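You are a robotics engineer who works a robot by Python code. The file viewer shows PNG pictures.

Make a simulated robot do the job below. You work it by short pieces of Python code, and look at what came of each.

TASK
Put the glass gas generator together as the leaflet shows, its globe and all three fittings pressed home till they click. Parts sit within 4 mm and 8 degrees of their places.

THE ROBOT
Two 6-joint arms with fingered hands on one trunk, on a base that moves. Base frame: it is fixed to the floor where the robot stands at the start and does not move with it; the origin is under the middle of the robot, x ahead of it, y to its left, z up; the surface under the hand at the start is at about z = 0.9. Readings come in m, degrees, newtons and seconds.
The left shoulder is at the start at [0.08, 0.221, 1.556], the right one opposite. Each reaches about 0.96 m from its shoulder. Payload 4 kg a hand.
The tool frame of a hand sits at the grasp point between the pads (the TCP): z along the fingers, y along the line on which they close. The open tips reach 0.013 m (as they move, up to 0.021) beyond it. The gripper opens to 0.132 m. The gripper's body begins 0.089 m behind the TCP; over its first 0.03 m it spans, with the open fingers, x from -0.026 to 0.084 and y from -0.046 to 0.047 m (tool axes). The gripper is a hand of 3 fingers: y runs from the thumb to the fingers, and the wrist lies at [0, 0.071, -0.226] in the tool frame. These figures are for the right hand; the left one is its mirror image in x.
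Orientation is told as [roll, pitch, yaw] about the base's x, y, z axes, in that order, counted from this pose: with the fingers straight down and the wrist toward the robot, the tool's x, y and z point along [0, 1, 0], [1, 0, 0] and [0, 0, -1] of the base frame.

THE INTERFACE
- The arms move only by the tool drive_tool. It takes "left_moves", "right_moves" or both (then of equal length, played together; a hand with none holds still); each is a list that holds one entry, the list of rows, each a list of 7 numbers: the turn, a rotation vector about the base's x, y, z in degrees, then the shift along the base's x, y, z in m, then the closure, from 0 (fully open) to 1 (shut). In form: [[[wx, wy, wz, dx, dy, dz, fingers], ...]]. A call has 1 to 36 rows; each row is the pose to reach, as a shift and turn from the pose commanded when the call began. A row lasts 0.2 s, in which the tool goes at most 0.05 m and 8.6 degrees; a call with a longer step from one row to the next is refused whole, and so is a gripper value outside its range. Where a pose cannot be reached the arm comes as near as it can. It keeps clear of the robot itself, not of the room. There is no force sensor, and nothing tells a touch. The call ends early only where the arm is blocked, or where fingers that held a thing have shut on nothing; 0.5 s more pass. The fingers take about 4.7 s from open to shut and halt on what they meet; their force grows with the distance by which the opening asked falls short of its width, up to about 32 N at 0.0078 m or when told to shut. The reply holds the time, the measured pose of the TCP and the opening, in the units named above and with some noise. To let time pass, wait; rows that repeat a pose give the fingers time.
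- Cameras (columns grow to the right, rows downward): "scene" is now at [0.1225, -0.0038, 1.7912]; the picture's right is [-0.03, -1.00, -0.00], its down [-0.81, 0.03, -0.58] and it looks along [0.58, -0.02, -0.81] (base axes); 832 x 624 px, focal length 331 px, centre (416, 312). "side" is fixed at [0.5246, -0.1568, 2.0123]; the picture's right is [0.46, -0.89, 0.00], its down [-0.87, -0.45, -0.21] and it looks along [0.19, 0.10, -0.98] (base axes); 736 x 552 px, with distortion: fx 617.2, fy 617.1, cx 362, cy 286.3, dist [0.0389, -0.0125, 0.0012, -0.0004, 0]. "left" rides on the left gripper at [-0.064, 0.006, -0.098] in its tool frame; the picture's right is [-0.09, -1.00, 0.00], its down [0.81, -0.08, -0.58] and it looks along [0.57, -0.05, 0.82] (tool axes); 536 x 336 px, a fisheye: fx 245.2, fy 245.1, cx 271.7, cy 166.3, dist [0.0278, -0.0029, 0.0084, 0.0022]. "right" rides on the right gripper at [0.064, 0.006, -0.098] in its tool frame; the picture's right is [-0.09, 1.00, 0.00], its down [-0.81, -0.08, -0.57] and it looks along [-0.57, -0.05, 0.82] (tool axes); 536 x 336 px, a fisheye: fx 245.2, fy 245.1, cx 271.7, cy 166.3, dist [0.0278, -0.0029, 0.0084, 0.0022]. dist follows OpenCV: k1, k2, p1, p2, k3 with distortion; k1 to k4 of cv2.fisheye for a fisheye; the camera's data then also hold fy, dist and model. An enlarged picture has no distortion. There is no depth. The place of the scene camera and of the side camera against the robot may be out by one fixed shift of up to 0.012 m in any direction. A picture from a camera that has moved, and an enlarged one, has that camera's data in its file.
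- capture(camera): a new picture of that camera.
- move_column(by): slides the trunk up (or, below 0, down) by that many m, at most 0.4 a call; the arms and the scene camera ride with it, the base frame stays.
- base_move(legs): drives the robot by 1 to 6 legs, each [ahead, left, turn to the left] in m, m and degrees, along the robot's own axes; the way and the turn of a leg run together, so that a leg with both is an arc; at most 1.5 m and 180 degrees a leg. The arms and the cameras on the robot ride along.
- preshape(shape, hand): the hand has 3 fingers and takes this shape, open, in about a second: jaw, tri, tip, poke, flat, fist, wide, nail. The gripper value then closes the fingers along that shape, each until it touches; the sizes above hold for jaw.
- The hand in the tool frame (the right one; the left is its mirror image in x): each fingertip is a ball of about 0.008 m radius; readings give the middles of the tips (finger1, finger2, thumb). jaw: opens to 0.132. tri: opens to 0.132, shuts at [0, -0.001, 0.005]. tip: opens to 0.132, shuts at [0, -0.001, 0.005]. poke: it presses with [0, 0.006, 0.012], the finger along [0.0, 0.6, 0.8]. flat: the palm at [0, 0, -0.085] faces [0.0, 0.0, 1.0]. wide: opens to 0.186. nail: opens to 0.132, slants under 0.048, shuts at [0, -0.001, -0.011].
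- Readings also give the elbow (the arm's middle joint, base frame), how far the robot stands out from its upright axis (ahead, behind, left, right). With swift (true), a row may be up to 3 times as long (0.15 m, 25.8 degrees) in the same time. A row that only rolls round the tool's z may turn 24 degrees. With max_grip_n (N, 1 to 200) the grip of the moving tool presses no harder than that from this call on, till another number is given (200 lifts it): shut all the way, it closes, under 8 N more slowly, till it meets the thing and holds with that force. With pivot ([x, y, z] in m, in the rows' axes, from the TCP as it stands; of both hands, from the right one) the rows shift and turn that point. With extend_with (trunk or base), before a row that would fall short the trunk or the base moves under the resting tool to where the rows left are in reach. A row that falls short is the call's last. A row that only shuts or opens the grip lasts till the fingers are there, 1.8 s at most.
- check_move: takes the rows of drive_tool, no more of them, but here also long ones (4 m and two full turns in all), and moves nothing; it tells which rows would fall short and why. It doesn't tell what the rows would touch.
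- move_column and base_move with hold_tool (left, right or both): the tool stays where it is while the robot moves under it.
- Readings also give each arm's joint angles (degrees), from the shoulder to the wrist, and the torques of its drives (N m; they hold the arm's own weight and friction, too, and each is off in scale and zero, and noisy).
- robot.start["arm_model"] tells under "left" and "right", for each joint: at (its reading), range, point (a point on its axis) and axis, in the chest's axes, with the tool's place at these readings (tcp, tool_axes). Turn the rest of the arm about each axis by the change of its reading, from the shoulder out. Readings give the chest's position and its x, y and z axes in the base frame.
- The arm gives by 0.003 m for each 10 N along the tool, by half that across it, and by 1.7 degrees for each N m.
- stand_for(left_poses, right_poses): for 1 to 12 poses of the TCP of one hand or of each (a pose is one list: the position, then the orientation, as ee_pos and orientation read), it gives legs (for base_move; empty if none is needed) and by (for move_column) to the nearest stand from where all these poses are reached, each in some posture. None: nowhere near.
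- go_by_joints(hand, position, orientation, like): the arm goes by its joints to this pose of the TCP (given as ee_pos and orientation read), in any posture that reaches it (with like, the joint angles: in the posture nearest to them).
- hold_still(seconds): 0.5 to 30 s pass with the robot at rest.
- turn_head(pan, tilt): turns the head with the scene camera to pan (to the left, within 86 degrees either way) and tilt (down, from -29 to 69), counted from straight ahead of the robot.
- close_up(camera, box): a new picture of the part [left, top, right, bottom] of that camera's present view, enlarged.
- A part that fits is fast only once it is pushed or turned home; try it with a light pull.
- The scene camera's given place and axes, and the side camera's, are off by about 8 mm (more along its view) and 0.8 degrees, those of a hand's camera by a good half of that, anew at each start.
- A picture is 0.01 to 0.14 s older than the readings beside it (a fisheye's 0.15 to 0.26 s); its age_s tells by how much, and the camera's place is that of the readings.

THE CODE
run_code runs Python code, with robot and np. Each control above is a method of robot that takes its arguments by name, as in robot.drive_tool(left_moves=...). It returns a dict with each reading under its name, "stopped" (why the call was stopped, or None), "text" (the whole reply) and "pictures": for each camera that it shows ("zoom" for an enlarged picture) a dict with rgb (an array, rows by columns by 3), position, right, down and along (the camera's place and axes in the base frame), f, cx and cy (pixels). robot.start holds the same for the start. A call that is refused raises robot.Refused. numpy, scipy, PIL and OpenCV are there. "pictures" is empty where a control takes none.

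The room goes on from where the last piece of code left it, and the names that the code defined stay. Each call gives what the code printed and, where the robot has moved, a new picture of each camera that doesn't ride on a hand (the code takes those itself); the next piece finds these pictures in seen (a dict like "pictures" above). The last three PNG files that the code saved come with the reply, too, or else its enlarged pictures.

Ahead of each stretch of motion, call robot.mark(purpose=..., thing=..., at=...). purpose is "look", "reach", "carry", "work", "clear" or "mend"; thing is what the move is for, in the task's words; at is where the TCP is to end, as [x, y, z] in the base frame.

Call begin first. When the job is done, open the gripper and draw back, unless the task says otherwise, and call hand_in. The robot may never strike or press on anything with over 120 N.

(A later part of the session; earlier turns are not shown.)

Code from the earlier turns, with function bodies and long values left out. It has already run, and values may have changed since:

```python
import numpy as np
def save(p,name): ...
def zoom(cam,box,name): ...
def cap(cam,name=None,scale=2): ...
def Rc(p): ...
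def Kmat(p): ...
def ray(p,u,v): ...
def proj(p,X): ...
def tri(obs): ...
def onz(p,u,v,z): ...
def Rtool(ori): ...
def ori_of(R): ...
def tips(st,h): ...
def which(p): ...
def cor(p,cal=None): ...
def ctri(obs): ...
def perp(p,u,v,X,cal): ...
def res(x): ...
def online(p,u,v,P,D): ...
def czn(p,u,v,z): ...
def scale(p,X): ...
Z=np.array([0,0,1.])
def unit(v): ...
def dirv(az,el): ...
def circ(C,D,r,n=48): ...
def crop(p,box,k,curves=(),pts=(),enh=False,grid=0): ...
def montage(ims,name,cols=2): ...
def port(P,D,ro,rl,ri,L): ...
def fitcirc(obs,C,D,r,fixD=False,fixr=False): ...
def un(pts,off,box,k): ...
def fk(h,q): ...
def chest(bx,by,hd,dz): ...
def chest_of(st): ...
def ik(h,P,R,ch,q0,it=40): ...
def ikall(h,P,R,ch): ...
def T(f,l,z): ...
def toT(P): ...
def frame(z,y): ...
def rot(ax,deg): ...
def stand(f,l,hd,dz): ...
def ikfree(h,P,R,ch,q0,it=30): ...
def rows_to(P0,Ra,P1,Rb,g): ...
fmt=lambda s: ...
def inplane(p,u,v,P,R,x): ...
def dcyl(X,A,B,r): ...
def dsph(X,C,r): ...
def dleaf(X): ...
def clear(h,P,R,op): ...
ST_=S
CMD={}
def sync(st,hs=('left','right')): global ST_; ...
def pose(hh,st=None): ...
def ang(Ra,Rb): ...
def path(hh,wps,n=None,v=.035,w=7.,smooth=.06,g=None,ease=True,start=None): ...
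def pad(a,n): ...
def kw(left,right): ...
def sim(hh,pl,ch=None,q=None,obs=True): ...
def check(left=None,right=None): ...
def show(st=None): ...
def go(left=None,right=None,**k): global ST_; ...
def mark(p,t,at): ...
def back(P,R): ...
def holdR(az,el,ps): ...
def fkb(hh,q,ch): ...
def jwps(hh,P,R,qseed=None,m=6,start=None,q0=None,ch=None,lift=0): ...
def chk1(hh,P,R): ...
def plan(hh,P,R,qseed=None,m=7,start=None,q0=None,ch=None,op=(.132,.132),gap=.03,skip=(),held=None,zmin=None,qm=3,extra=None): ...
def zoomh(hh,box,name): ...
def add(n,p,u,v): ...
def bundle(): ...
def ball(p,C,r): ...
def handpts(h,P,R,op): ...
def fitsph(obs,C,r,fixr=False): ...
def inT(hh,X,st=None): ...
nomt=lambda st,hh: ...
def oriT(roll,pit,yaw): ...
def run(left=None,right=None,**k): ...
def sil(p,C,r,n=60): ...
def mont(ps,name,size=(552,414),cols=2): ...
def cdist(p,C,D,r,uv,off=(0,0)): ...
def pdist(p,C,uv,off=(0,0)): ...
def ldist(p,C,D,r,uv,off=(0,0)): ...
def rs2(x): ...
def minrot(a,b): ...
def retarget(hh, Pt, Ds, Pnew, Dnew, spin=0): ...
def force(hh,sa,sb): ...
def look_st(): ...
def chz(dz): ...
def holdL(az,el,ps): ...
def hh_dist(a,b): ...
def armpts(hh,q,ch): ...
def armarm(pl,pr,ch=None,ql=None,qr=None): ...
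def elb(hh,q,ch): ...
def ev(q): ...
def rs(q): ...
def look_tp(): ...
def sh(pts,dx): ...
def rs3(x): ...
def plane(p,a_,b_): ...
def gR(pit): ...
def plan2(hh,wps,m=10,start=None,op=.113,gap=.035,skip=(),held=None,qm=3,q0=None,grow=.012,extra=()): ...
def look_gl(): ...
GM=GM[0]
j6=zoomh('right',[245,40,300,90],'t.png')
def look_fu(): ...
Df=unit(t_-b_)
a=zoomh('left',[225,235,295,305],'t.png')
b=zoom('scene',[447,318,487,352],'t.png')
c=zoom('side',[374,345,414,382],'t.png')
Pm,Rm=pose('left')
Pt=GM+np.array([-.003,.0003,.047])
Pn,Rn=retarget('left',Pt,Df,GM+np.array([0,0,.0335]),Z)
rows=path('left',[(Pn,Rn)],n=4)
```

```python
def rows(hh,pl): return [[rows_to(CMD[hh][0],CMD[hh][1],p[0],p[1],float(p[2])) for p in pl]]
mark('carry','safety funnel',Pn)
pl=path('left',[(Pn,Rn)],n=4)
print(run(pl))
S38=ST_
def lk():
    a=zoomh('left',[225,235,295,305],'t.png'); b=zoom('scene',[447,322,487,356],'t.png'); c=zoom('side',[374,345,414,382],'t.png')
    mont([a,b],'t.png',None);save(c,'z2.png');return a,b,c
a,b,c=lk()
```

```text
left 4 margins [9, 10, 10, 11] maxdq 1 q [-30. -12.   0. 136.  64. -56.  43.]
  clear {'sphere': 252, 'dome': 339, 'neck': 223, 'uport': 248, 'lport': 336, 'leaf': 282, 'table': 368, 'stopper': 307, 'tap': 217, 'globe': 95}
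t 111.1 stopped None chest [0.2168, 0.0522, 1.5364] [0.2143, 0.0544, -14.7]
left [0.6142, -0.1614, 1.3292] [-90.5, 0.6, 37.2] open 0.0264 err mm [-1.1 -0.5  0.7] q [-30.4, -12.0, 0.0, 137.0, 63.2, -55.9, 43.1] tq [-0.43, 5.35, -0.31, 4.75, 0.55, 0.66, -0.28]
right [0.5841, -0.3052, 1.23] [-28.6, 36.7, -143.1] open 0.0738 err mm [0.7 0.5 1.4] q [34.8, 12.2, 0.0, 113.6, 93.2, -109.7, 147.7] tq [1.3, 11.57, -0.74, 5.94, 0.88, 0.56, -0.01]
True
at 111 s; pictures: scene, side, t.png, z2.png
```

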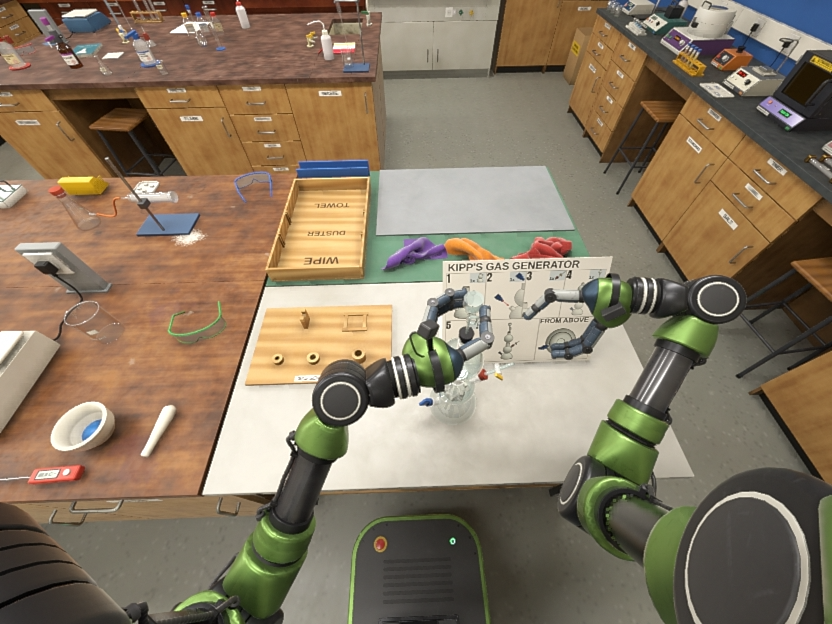

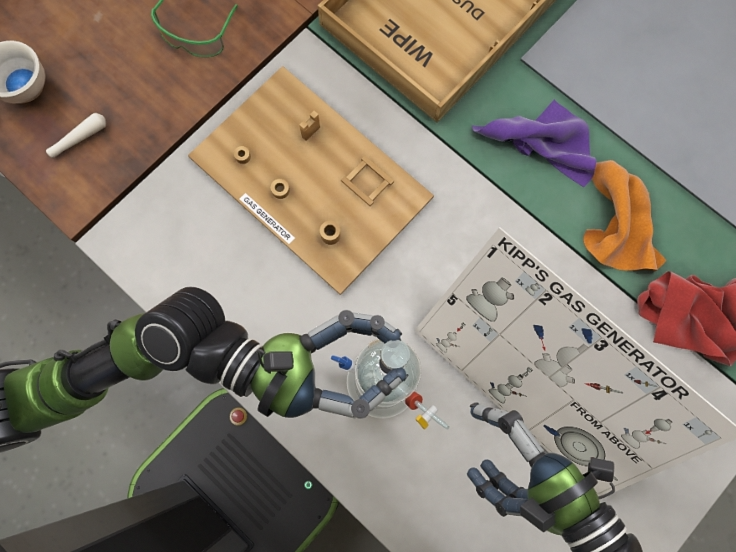

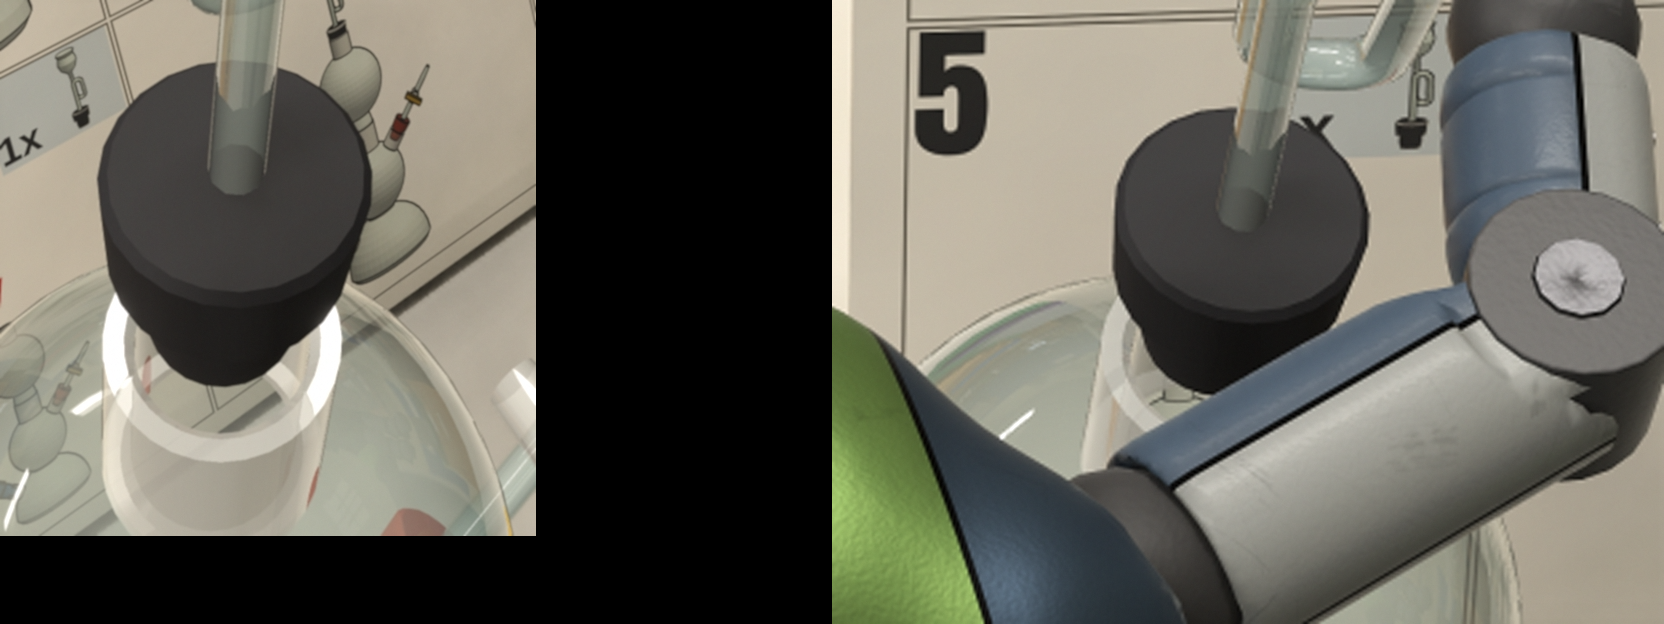

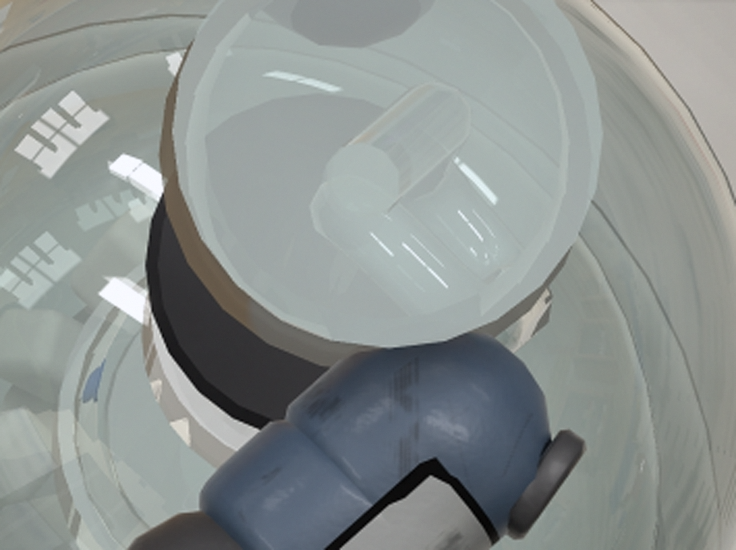

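```python
P0f,R0f=CMD['left'][0].copy(),CMD['left'][1].copy()
mark('work','safety funnel',P0f-Z*.028)
pl=path('left',[(P0f-Z*.019,R0f)],n=6)
print(run(pl,max_grip_n=26))
S39=ST_;print('F',force('left',S38,S39))
a,b,c=lk()
```

```text
left 6 margins [11, 12, 12, 12, 13, 13] maxdq 1 q [-30. -13.   0. 134.  66. -54.  38.]
  clear {'sphere': 233, 'dome': 320, 'neck': 204, 'uport': 229, 'lport': 317, 'leaf': 272, 'table': 349, 'stopper': 288, 'tap': 199, 'globe': 76}
t 112.7 stopped None chest [0.2166, 0.0523, 1.5365] [0.2143, 0.0544, -14.7]
left [0.614, -0.1623, 1.311] [-90.5, 0.8, 37.3] open 0.0263 err mm [-1.3 -1.4  1.5] q [-30.5, -13.4, 0.0, 134.7, 65.7, -54.2, 38.9] tq [0.12, 3.61, -0.42, 4.36, 0.35, 0.34, -0.18]
right [0.5839, -0.3051, 1.2301] [-28.6, 36.8, -143.1] open 0.0738 err mm [0.5 0.6 1.5] q [34.8, 12.2, 0.0, 113.6, 93.2, -109.7, 147.7] tq [1.33, 11.36, -0.74, 5.9, 0.84, 0.54, -0.03]
True
F [-1.6309  4.0749 -1.7363]
at 113 s; pictures: scene, side, t.png, z2.png
```

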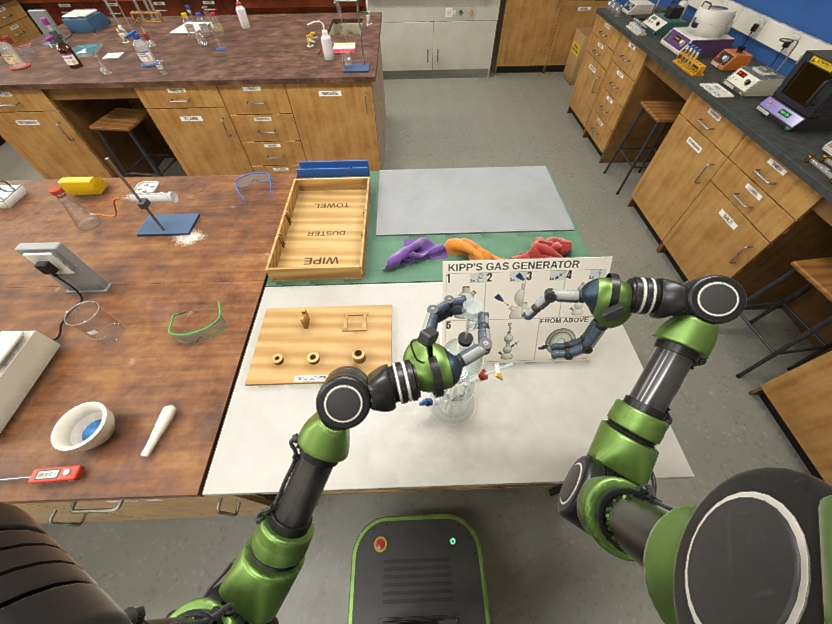

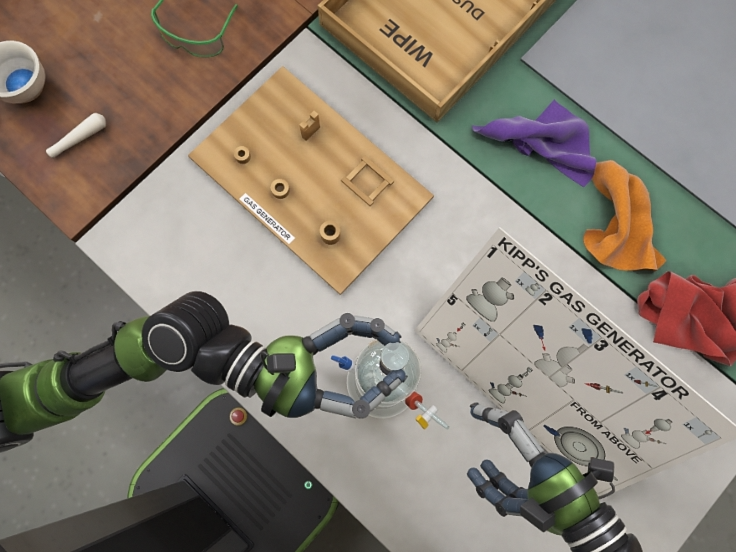

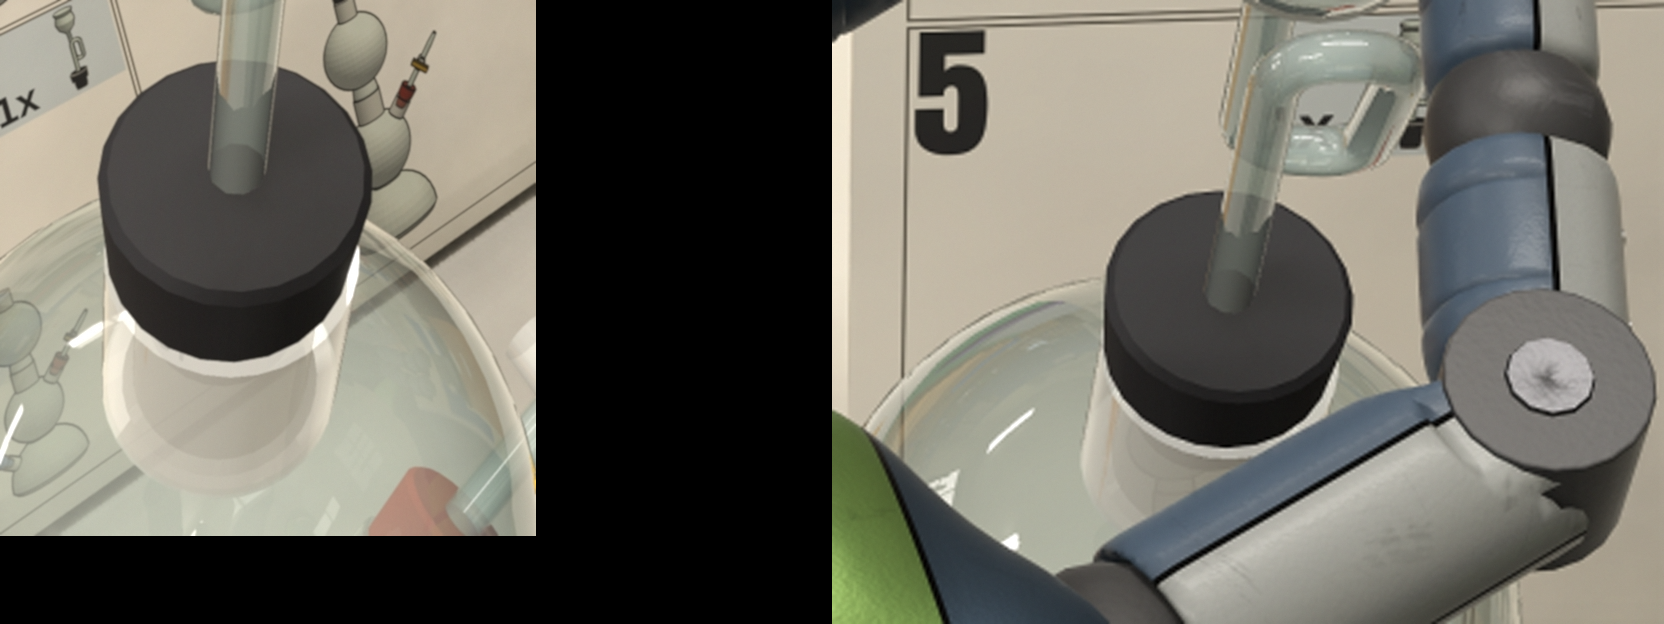

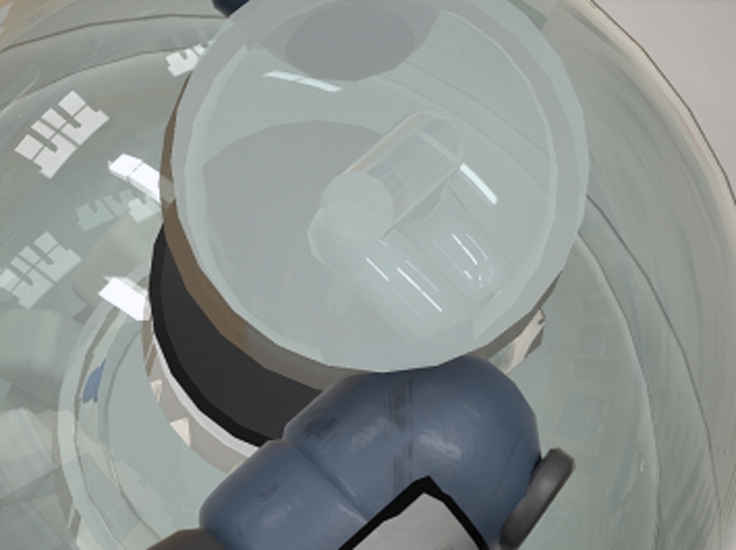

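```python
pl=path('left',[(P0f-Z*.026,R0f)],n=4)
print(run(pl))
S40=ST_;print('F',force('left',S39,S40))
a,b,c=lk()
```

```text
left 4 margins [13, 14, 14, 14] maxdq 1 q [-30. -14.   0. 133.  67. -54.  37.]
  clear {'sphere': 226, 'dome': 313, 'neck': 197, 'uport': 222, 'lport': 310, 'leaf': 269, 'table': 342, 'stopper': 281, 'tap': 193, 'globe': 69}
t 113.8 stopped None chest [0.2159, 0.052, 1.5357] [0.2143, 0.0544, -14.8]
left [0.6146, -0.1625, 1.3099] [-91.1, 0.6, 37.1] open 0.0263 err mm [-0.7 -1.6  7.4] q [-30.3, -13.6, 0.0, 134.2, 66.5, -53.9, 37.7] tq [-0.28, -1.07, -1.2, -1.46, -0.7, -0.94, 0.87]
right [0.5834, -0.3063, 1.2299] [-28.6, 36.8, -143.1] open 0.0738 err mm [ 0.  -0.6  1.3] q [34.7, 12.2, 0.0, 113.4, 93.1, -109.7, 147.6] tq [0.94, 11.84, -0.77, 5.81, 0.82, 0.57, 0.0]
True
F [  1.4326  -1.8034 -11.0031]
at 114 s; pictures: scene, side, t.png, z2.png
```

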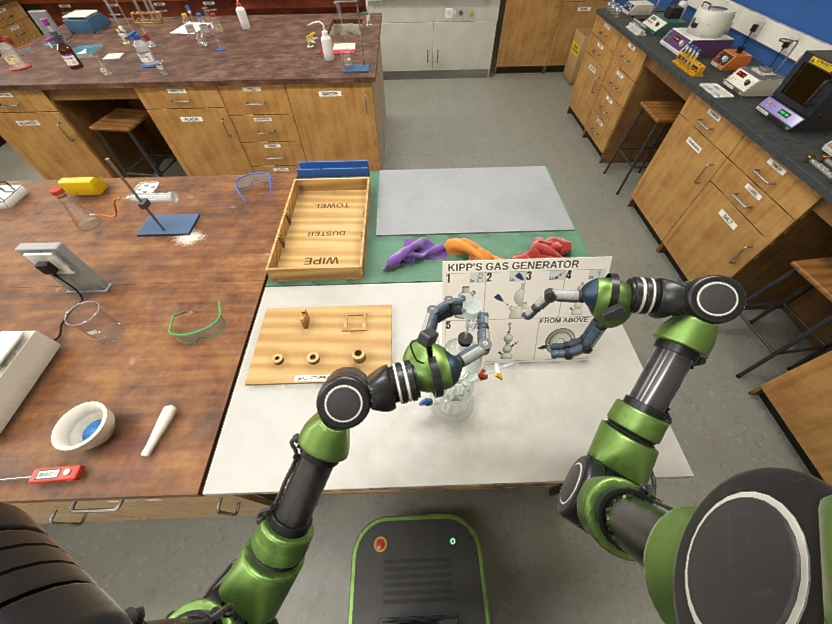

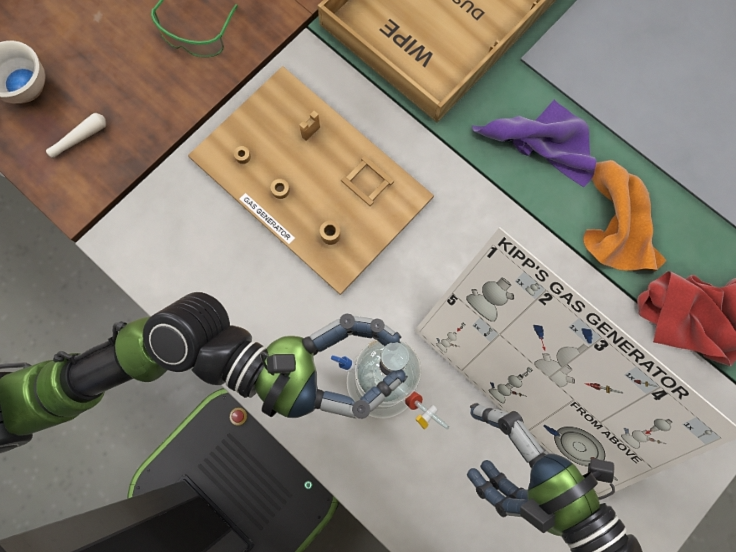

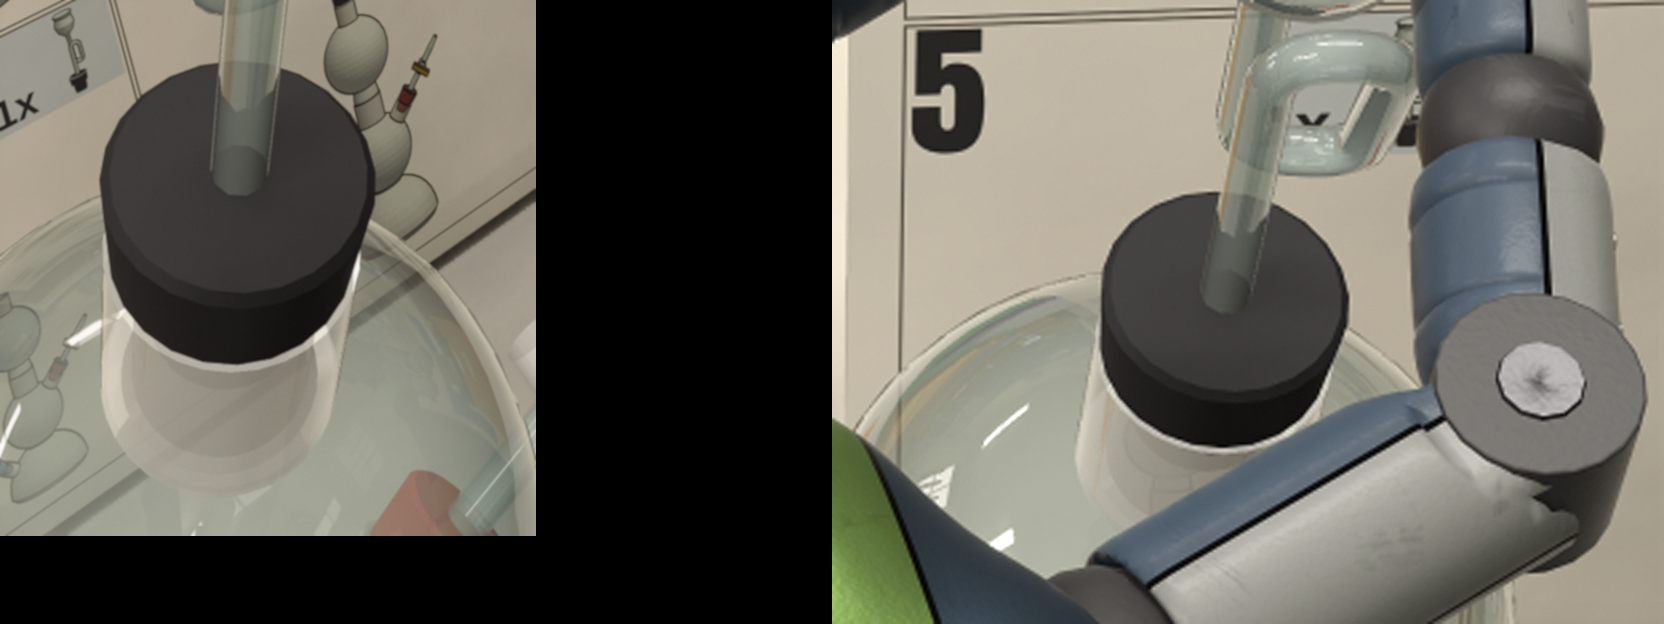

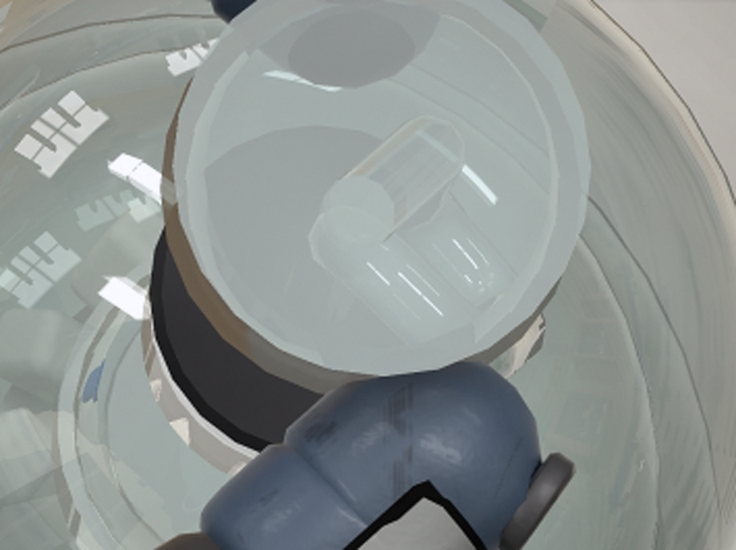

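```python
k0=zoomh('left',[235,262,275,292],'t.png')
mark('work','safety funnel',P0f-Z*.0325)
pl=path('left',[(P0f-Z*.0325,R0f)],n=4)
print(run(pl))
S41=ST_;print('F',force('left',S39,S41))
k1=zoomh('left',[235,262,275,292],'t.png')
a,b,c=lk()
mont([k0,k1],'z3.png',None)
```

```text
left 4 margins [14, 14, 15, 15] maxdq 1 q [-30. -14.   0. 132.  68. -53.  36.]
  clear {'sphere': 220, 'dome': 307, 'neck': 191, 'uport': 216, 'lport': 304, 'leaf': 266, 'table': 335, 'stopper': 275, 'tap': 187, 'globe': 62}
t 114.9 stopped None chest [0.2162, 0.0521, 1.5354] [0.2143, 0.0544, -14.7]
left [0.614, -0.1626, 1.3008] [-91.1, 0.5, 37.2] open 0.0244 err mm [-1.3 -1.7  4.8] q [-30.5, -14.2, 0.0, 133.2, 67.3, -53.1, 36.1] tq [-0.19, -0.16, -0.57, 0.59, -0.64, -0.44, 0.73]
right [0.5837, -0.3061, 1.23] [-28.6, 36.8, -143.1] open 0.0738 err mm [ 0.3 -0.4  1.4] q [34.7, 12.3, 0.0, 113.5, 93.2, -109.7, 147.7] tq [1.25, 11.83, -0.82, 6.15, 0.85, 0.53, -0.01]
True
F [ 1.1042  1.0843 -8.8408]
at 115 s; pictures: scene, side, t.png, z2.png, z3.png
```

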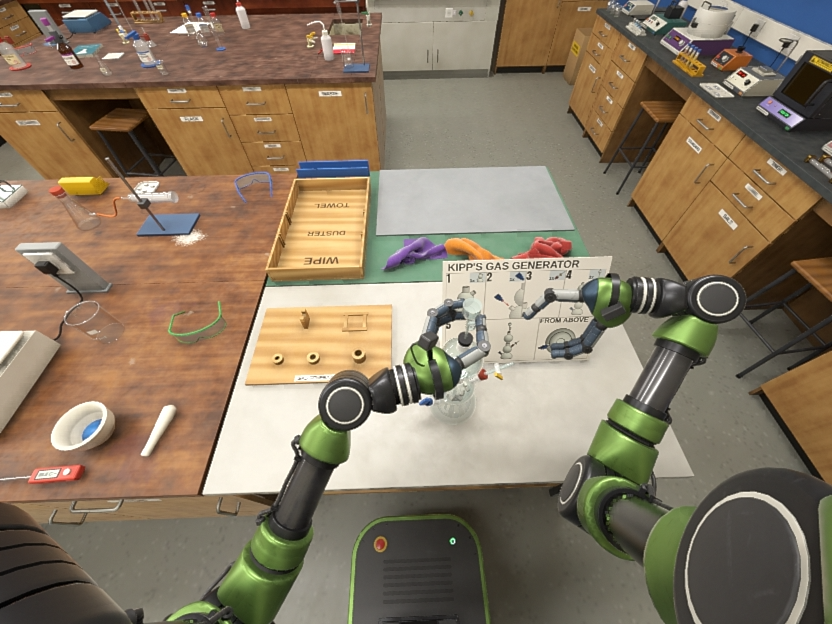

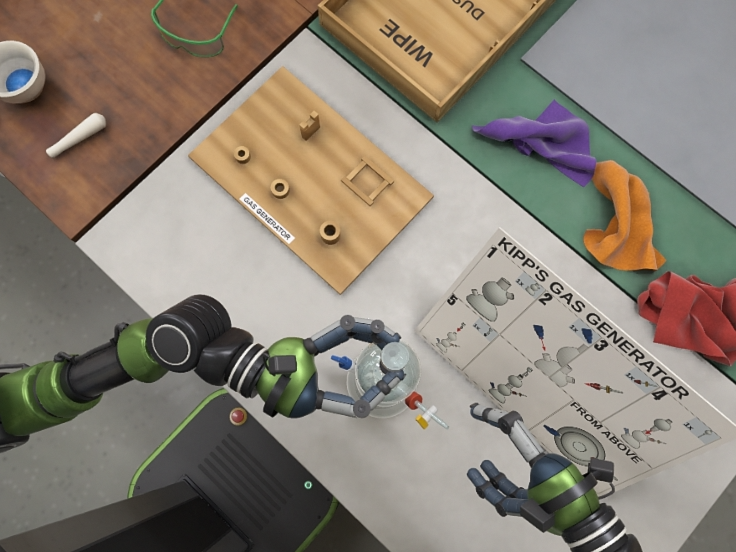

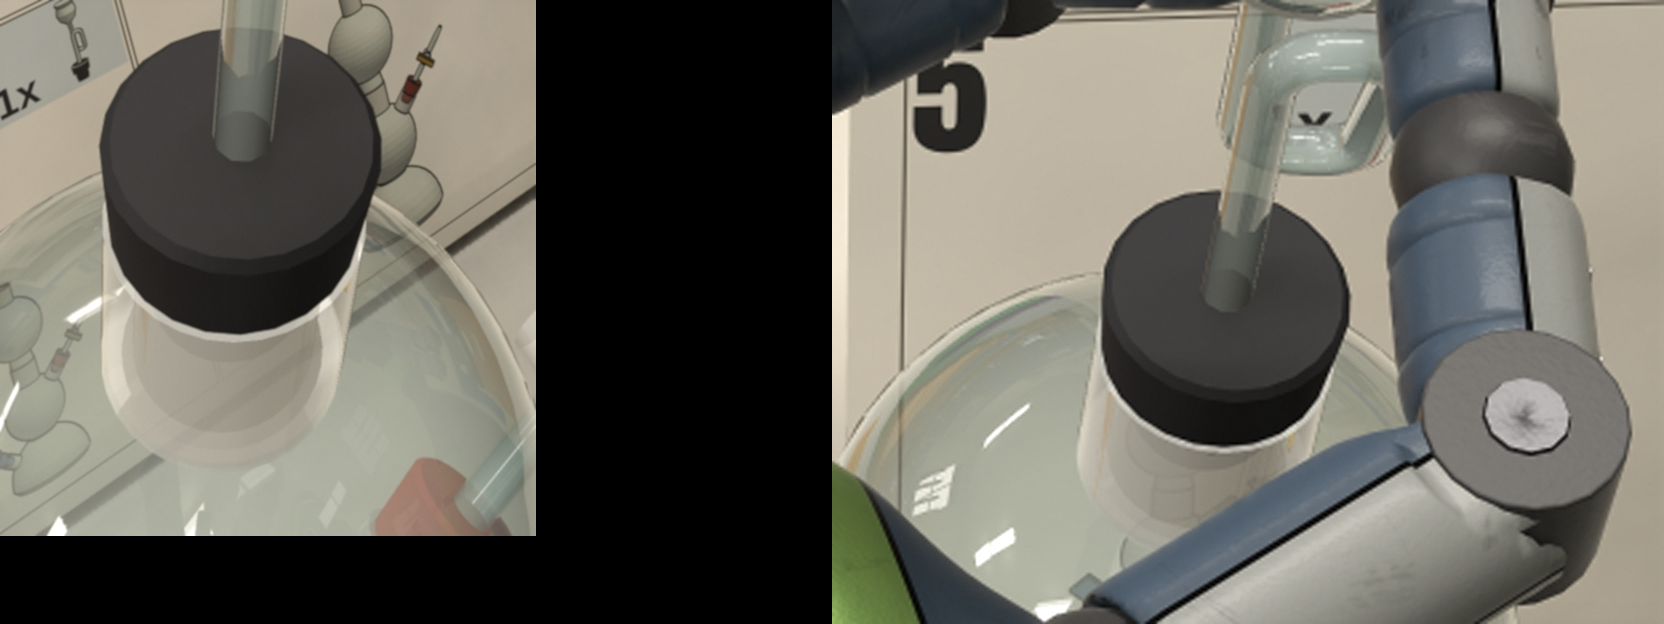

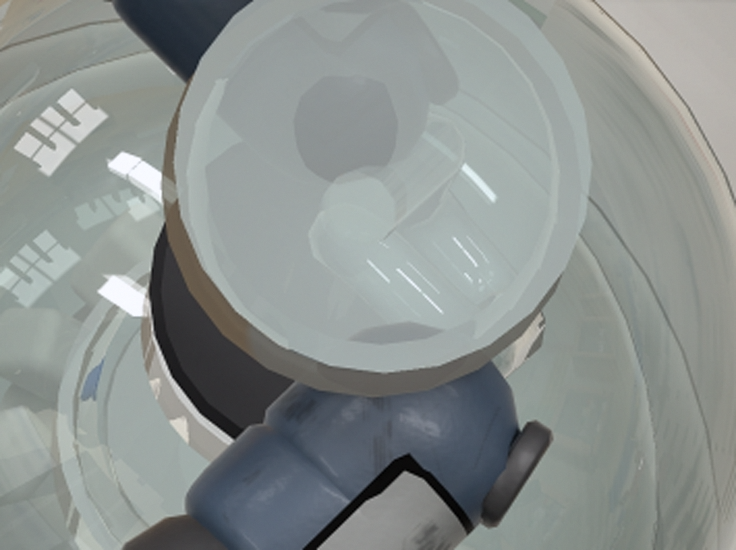

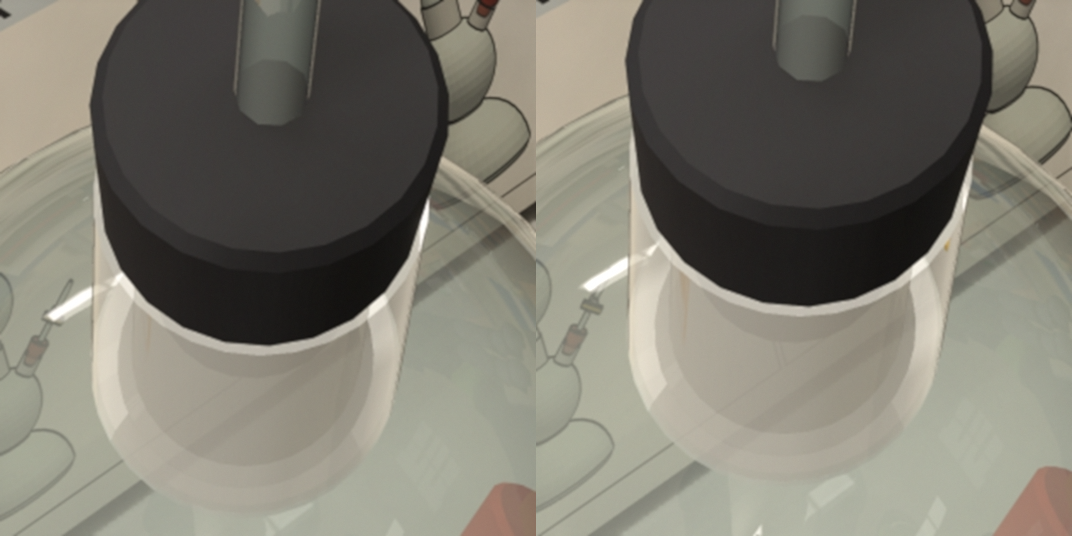

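```python
for s in (S38,S39,S40,S41):
    Pm,Rm=pose('left',s);print(np.round((np.array(s['left_fingertips'])-Pm)@Rm*1000,1).tolist(),s['left_fingertips'])
g1=zoomh('left',[200,100,350,290],'t.png');g2=zoom('scene',[445,285,505,350],'t.png');g3=zoomh('right',[60,60,260,220],'t.png');j7=zoomh('right',[245,40,300,90],'t.png')
mont([g1,g2],'t.png',None);mont([g3,j6,j7],'z2.png',None,3)
```

```text
[[1323.5, -374.7, -536.4], [1324.4, -357.4, -520.0], [1326.2, -389.2, -495.9]] [[-0.0126, 0.0217, 0.0051], [0.0111, 0.0191, 0.0041], [0.0003, -0.0194, 0.0029]]
[[1306.5, -368.7, -537.5], [1307.4, -351.4, -521.1], [1309.3, -383.3, -497.0]] [[-0.0126, 0.0217, 0.0051], [0.0111, 0.0191, 0.0041], [0.0003, -0.0194, 0.0029]]
[[1298.5, -375.4, -550.3], [1299.6, -358.1, -533.9], [1301.6, -389.9, -509.8]] [[-0.0126, 0.0217, 0.0051], [0.0111, 0.0191, 0.0041], [0.0003, -0.0194, 0.0029]]
[[1288.7, -376.4, -550.5], [1291.6, -362.9, -527.8], [1292.5, -389.4, -512.4]] [[-0.0126, 0.0217, 0.0051], [0.0118, 0.0117, 0.0025], [0.0001, -0.0166, 0.0021]]
at 115 s; pictures: t.png, z2.png
```

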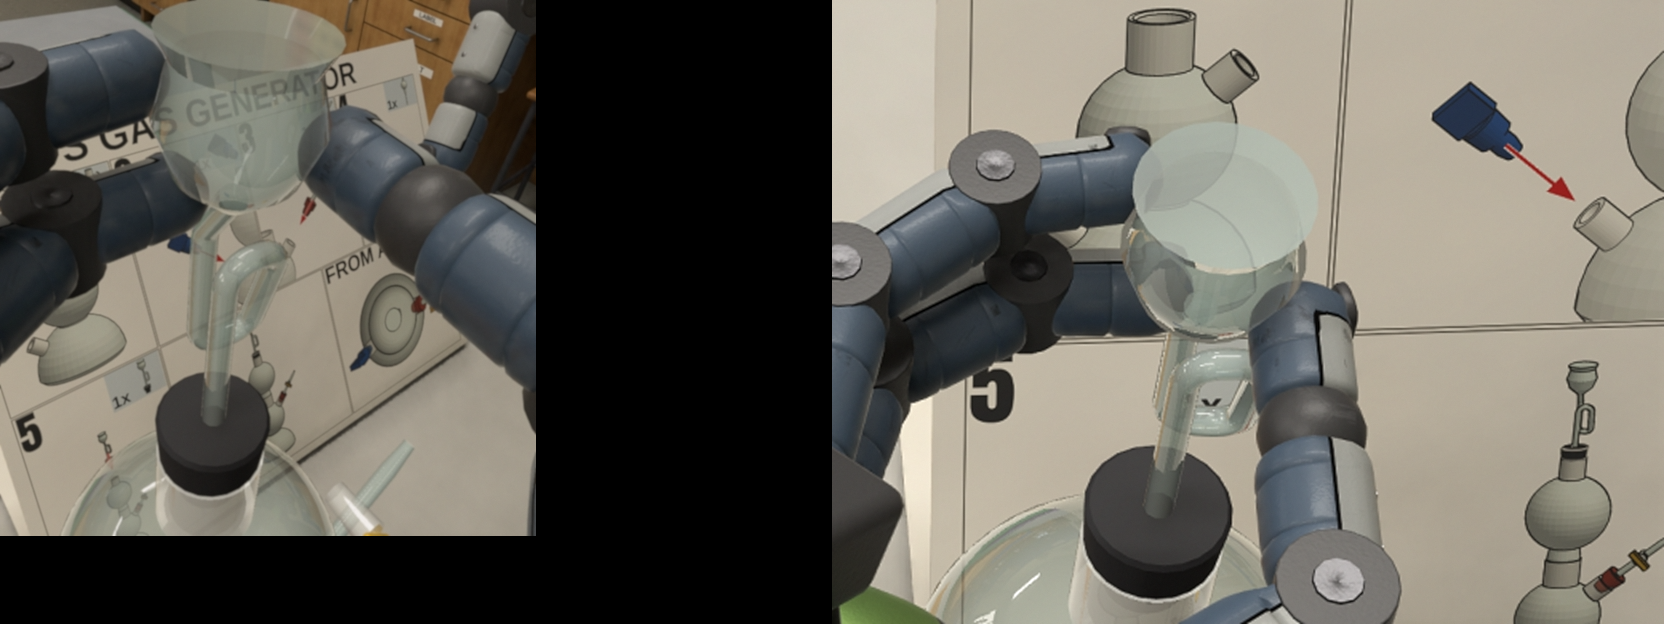

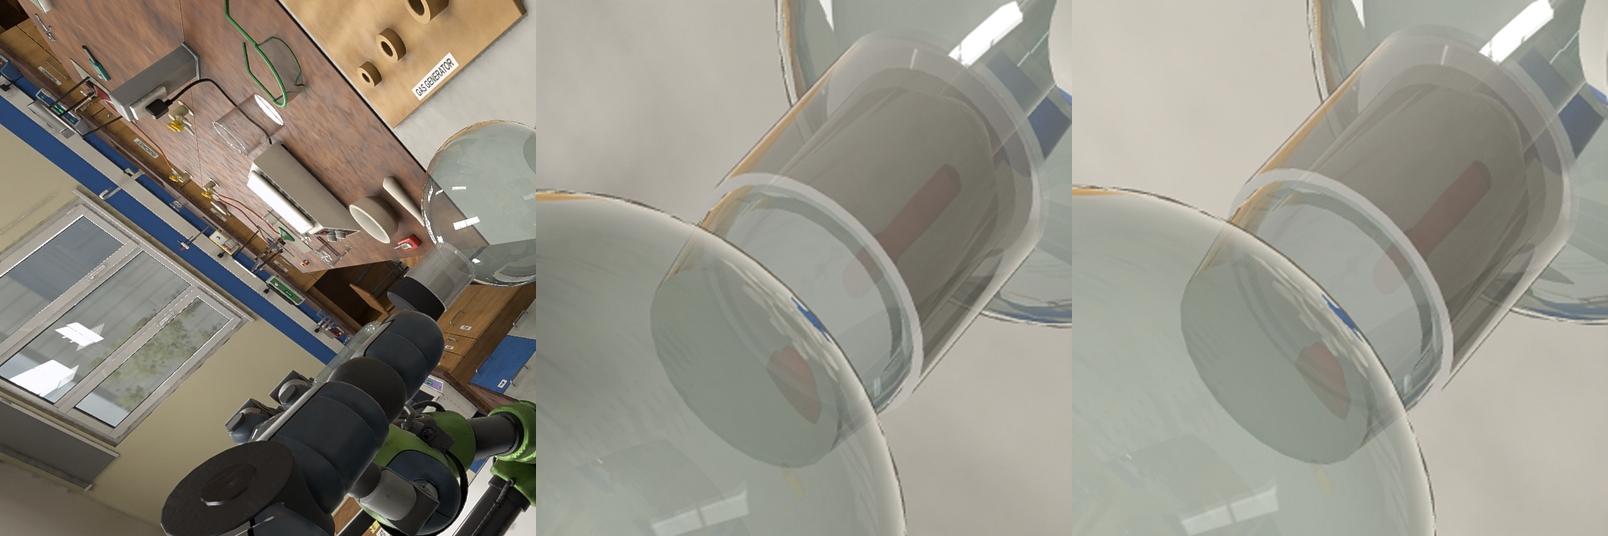

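```python
u0=zoomh('right',[205,130,240,165],'t.png');k2=zoom('scene',[453,330,477,350],'t.png');mont([u0,k2],'t.png',None)
```

```text
at 115 s; pictures: t.png
```

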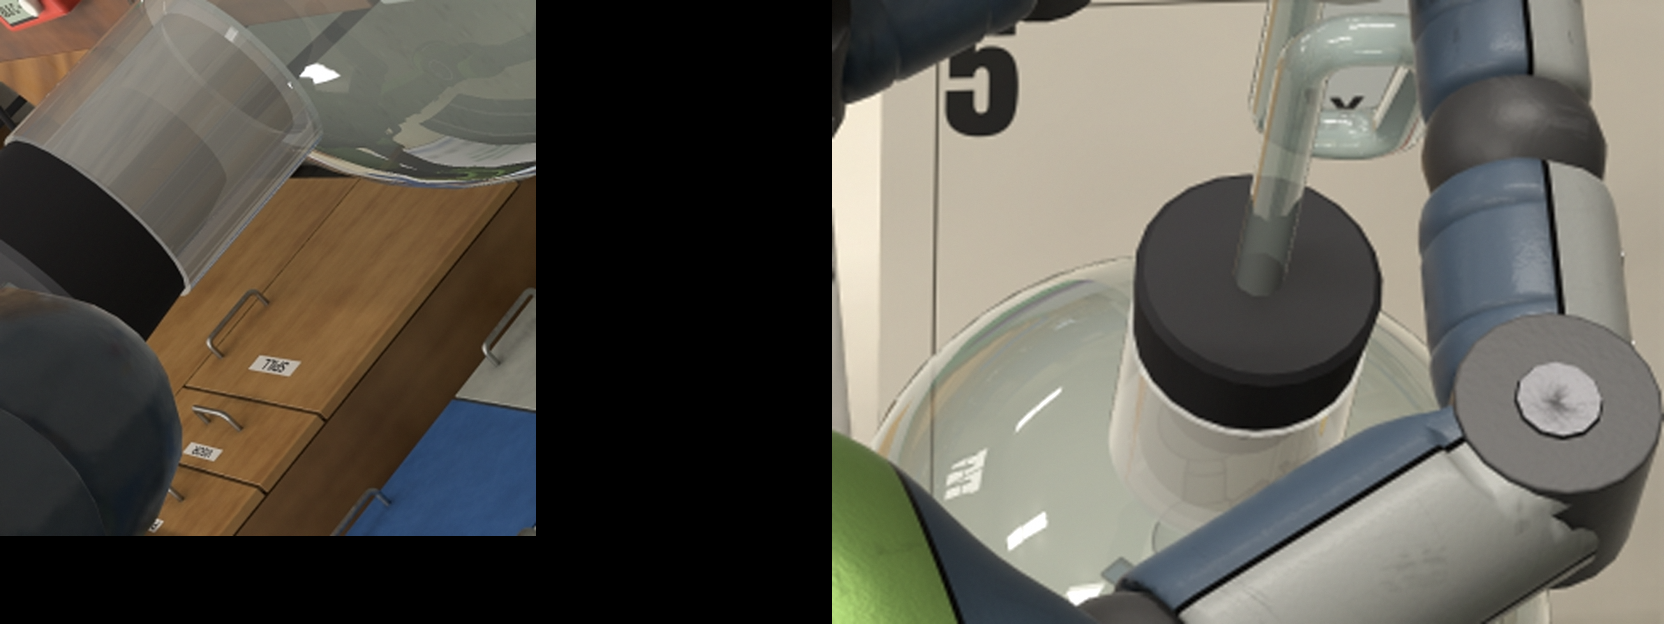

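```python
u0=zoomh('right',[198,126,233,161],'t.png')
Pq=CMD['left'][0]+Z*.0055
mark('work','safety funnel',Pq)
pl=path('left',[(Pq,R0f)],n=4)
print(run(pl))
S42=ST_;print('F',force('left',S39,S42),force('left',S38,S42),S42['left_fingertips'])
u1=zoomh('right',[198,126,233,161],'t.png');j8=zoomh('right',[245,40,300,90],'t.png')
mont([u0,u1,j8],'t.png',None,3)
```

```text
left 4 margins [15, 14, 14, 14] maxdq 1 q [-30. -14.   0. 133.  67. -54.  37.]
  clear {'sphere': 221, 'dome': 308, 'neck': 192, 'uport': 217, 'lport': 305, 'leaf': 266, 'table': 337, 'stopper': 276, 'tap': -14, 'globe': 64}
t 116.3 stopped None chest [0.2163, 0.0519, 1.5366] [0.2143, 0.0544, -14.7]
left [0.6159, -0.1609, 1.3018] [-90.6, 0.7, 37.4] open 0.0235 err mm [ 0.6 -0.   0.3] q [-30.3, -14.2, 0.0, 133.7, 66.7, -53.5, 37.0] tq [0.53, 6.42, -0.64, 6.41, 0.71, 0.87, -0.62]
right [0.5851, -0.3068, 1.2292] [-28.6, 36.7, -143.1] open 0.0738 err mm [ 1.7 -1.1  0.6] q [34.8, 12.2, 0.0, 113.6, 93.2, -109.7, 147.7] tq [1.5, 10.9, -0.85, 6.24, 0.88, 0.55, 0.0]
True
F [ 0.6382 -1.4787  4.504 ] [-1.1033  2.6719  2.7999] [[-0.013, 0.0221, 0.005], [0.0117, 0.013, 0.0031], [-0.0004, -0.0172, 0.0028]]
at 116 s; pictures: scene, side, t.png
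```

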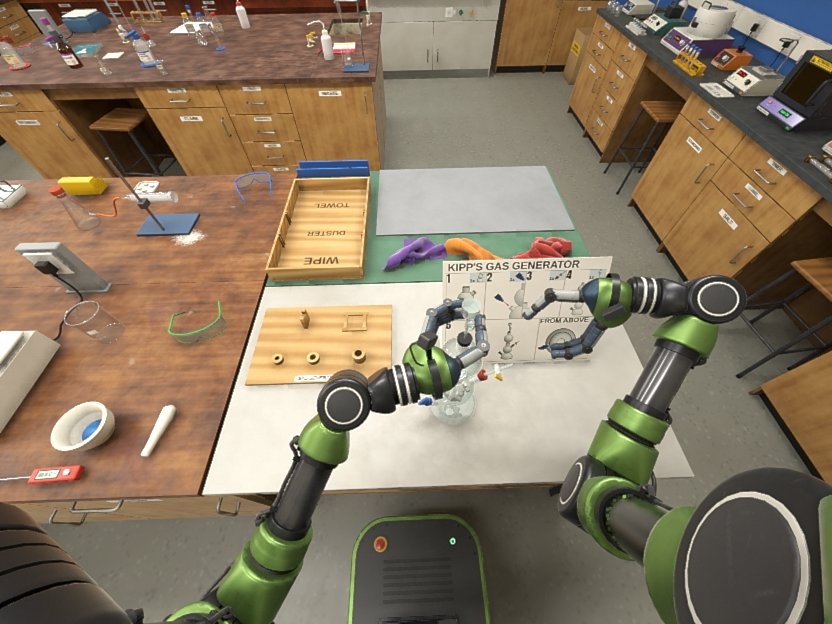

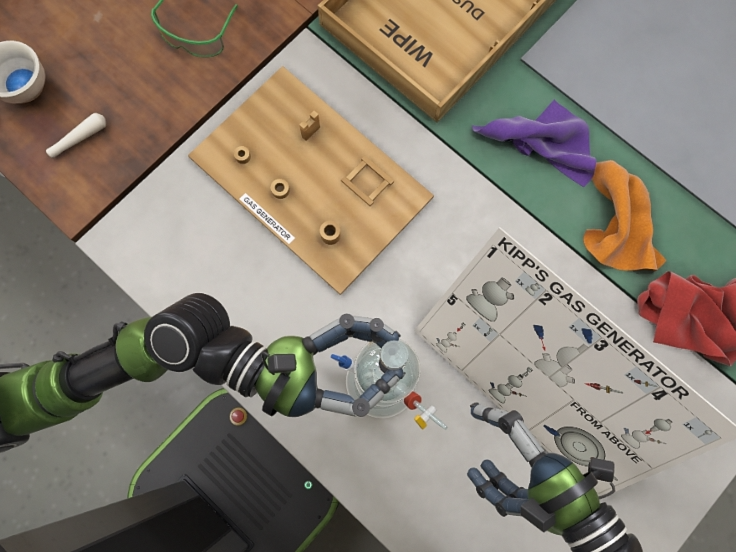

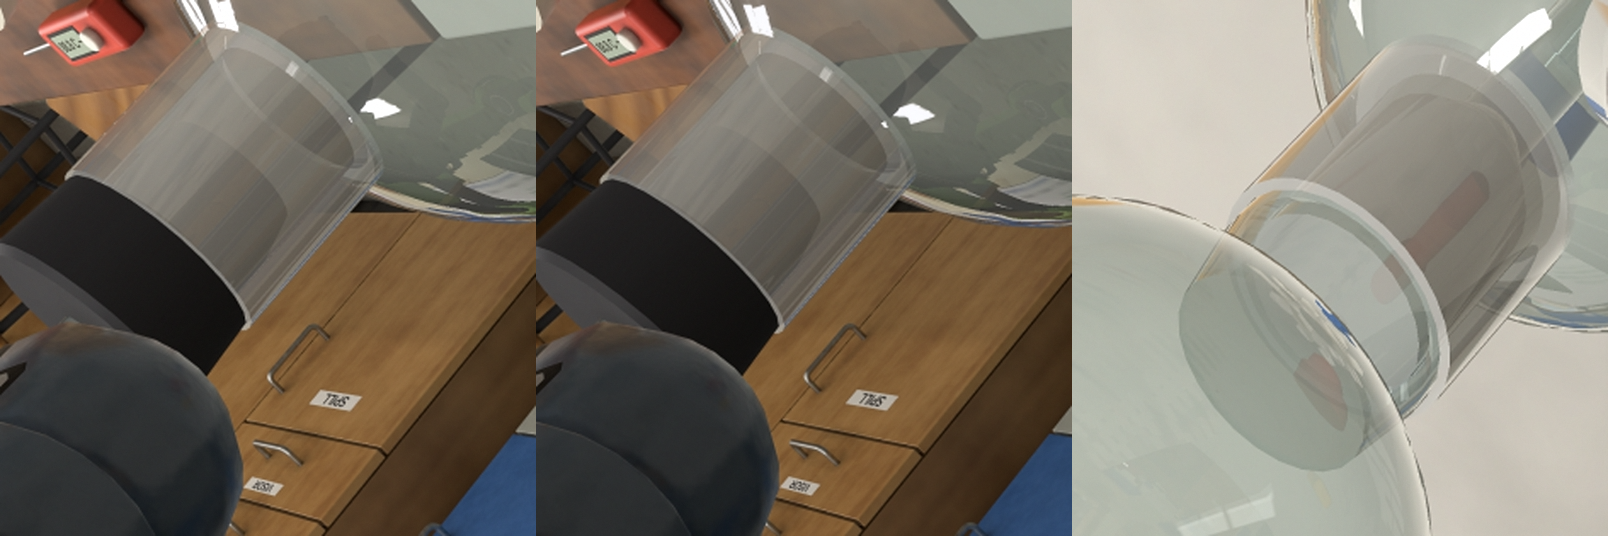

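```python
Pd=CMD['left'][0]-Z*.002
zt=R0f[:,2].copy();zt[2]=0;zt/=np.linalg.norm(zt);yt=np.cross(Z,zt)
p1=path('left',[(Pd,R0f)],n=2)
Pe1=Pd-zt*.055;Pe2=Pd-zt*.10+yt*.045+Z*.0
p2=[[Pd,R0f,.52]]+path('left',[(Pe1,R0f),(Pe2,R0f)],start=[Pd,R0f,.52],v=.022)
print(zt,yt,Pe2)
check(p1+p2)
```

```text
[ 0.6074 -0.7944  0.    ] [ 0.7944  0.6074 -0.    ] [ 0.5904 -0.0541  1.2995]
left 11 margins [14, 14, 14, 13, 11, 9, 7, 6, 5, 5, 4] maxdq 5 q [-11. -28.   0. 143.  81. -69.  26.]
  clear {'sphere': 223, 'dome': 310, 'neck': 194, 'uport': 219, 'lport': 307, 'leaf': 252, 'table': 339, 'stopper': 278, 'tap': -13, 'globe': 66}
every row is in reach
left fingertips at the last pose, as now bent (base frame): [[0.61, -0.044, 1.312], [0.601, -0.049, 1.288], [0.577, -0.067, 1.301]]
at 116 s; pictures: scene, side
```

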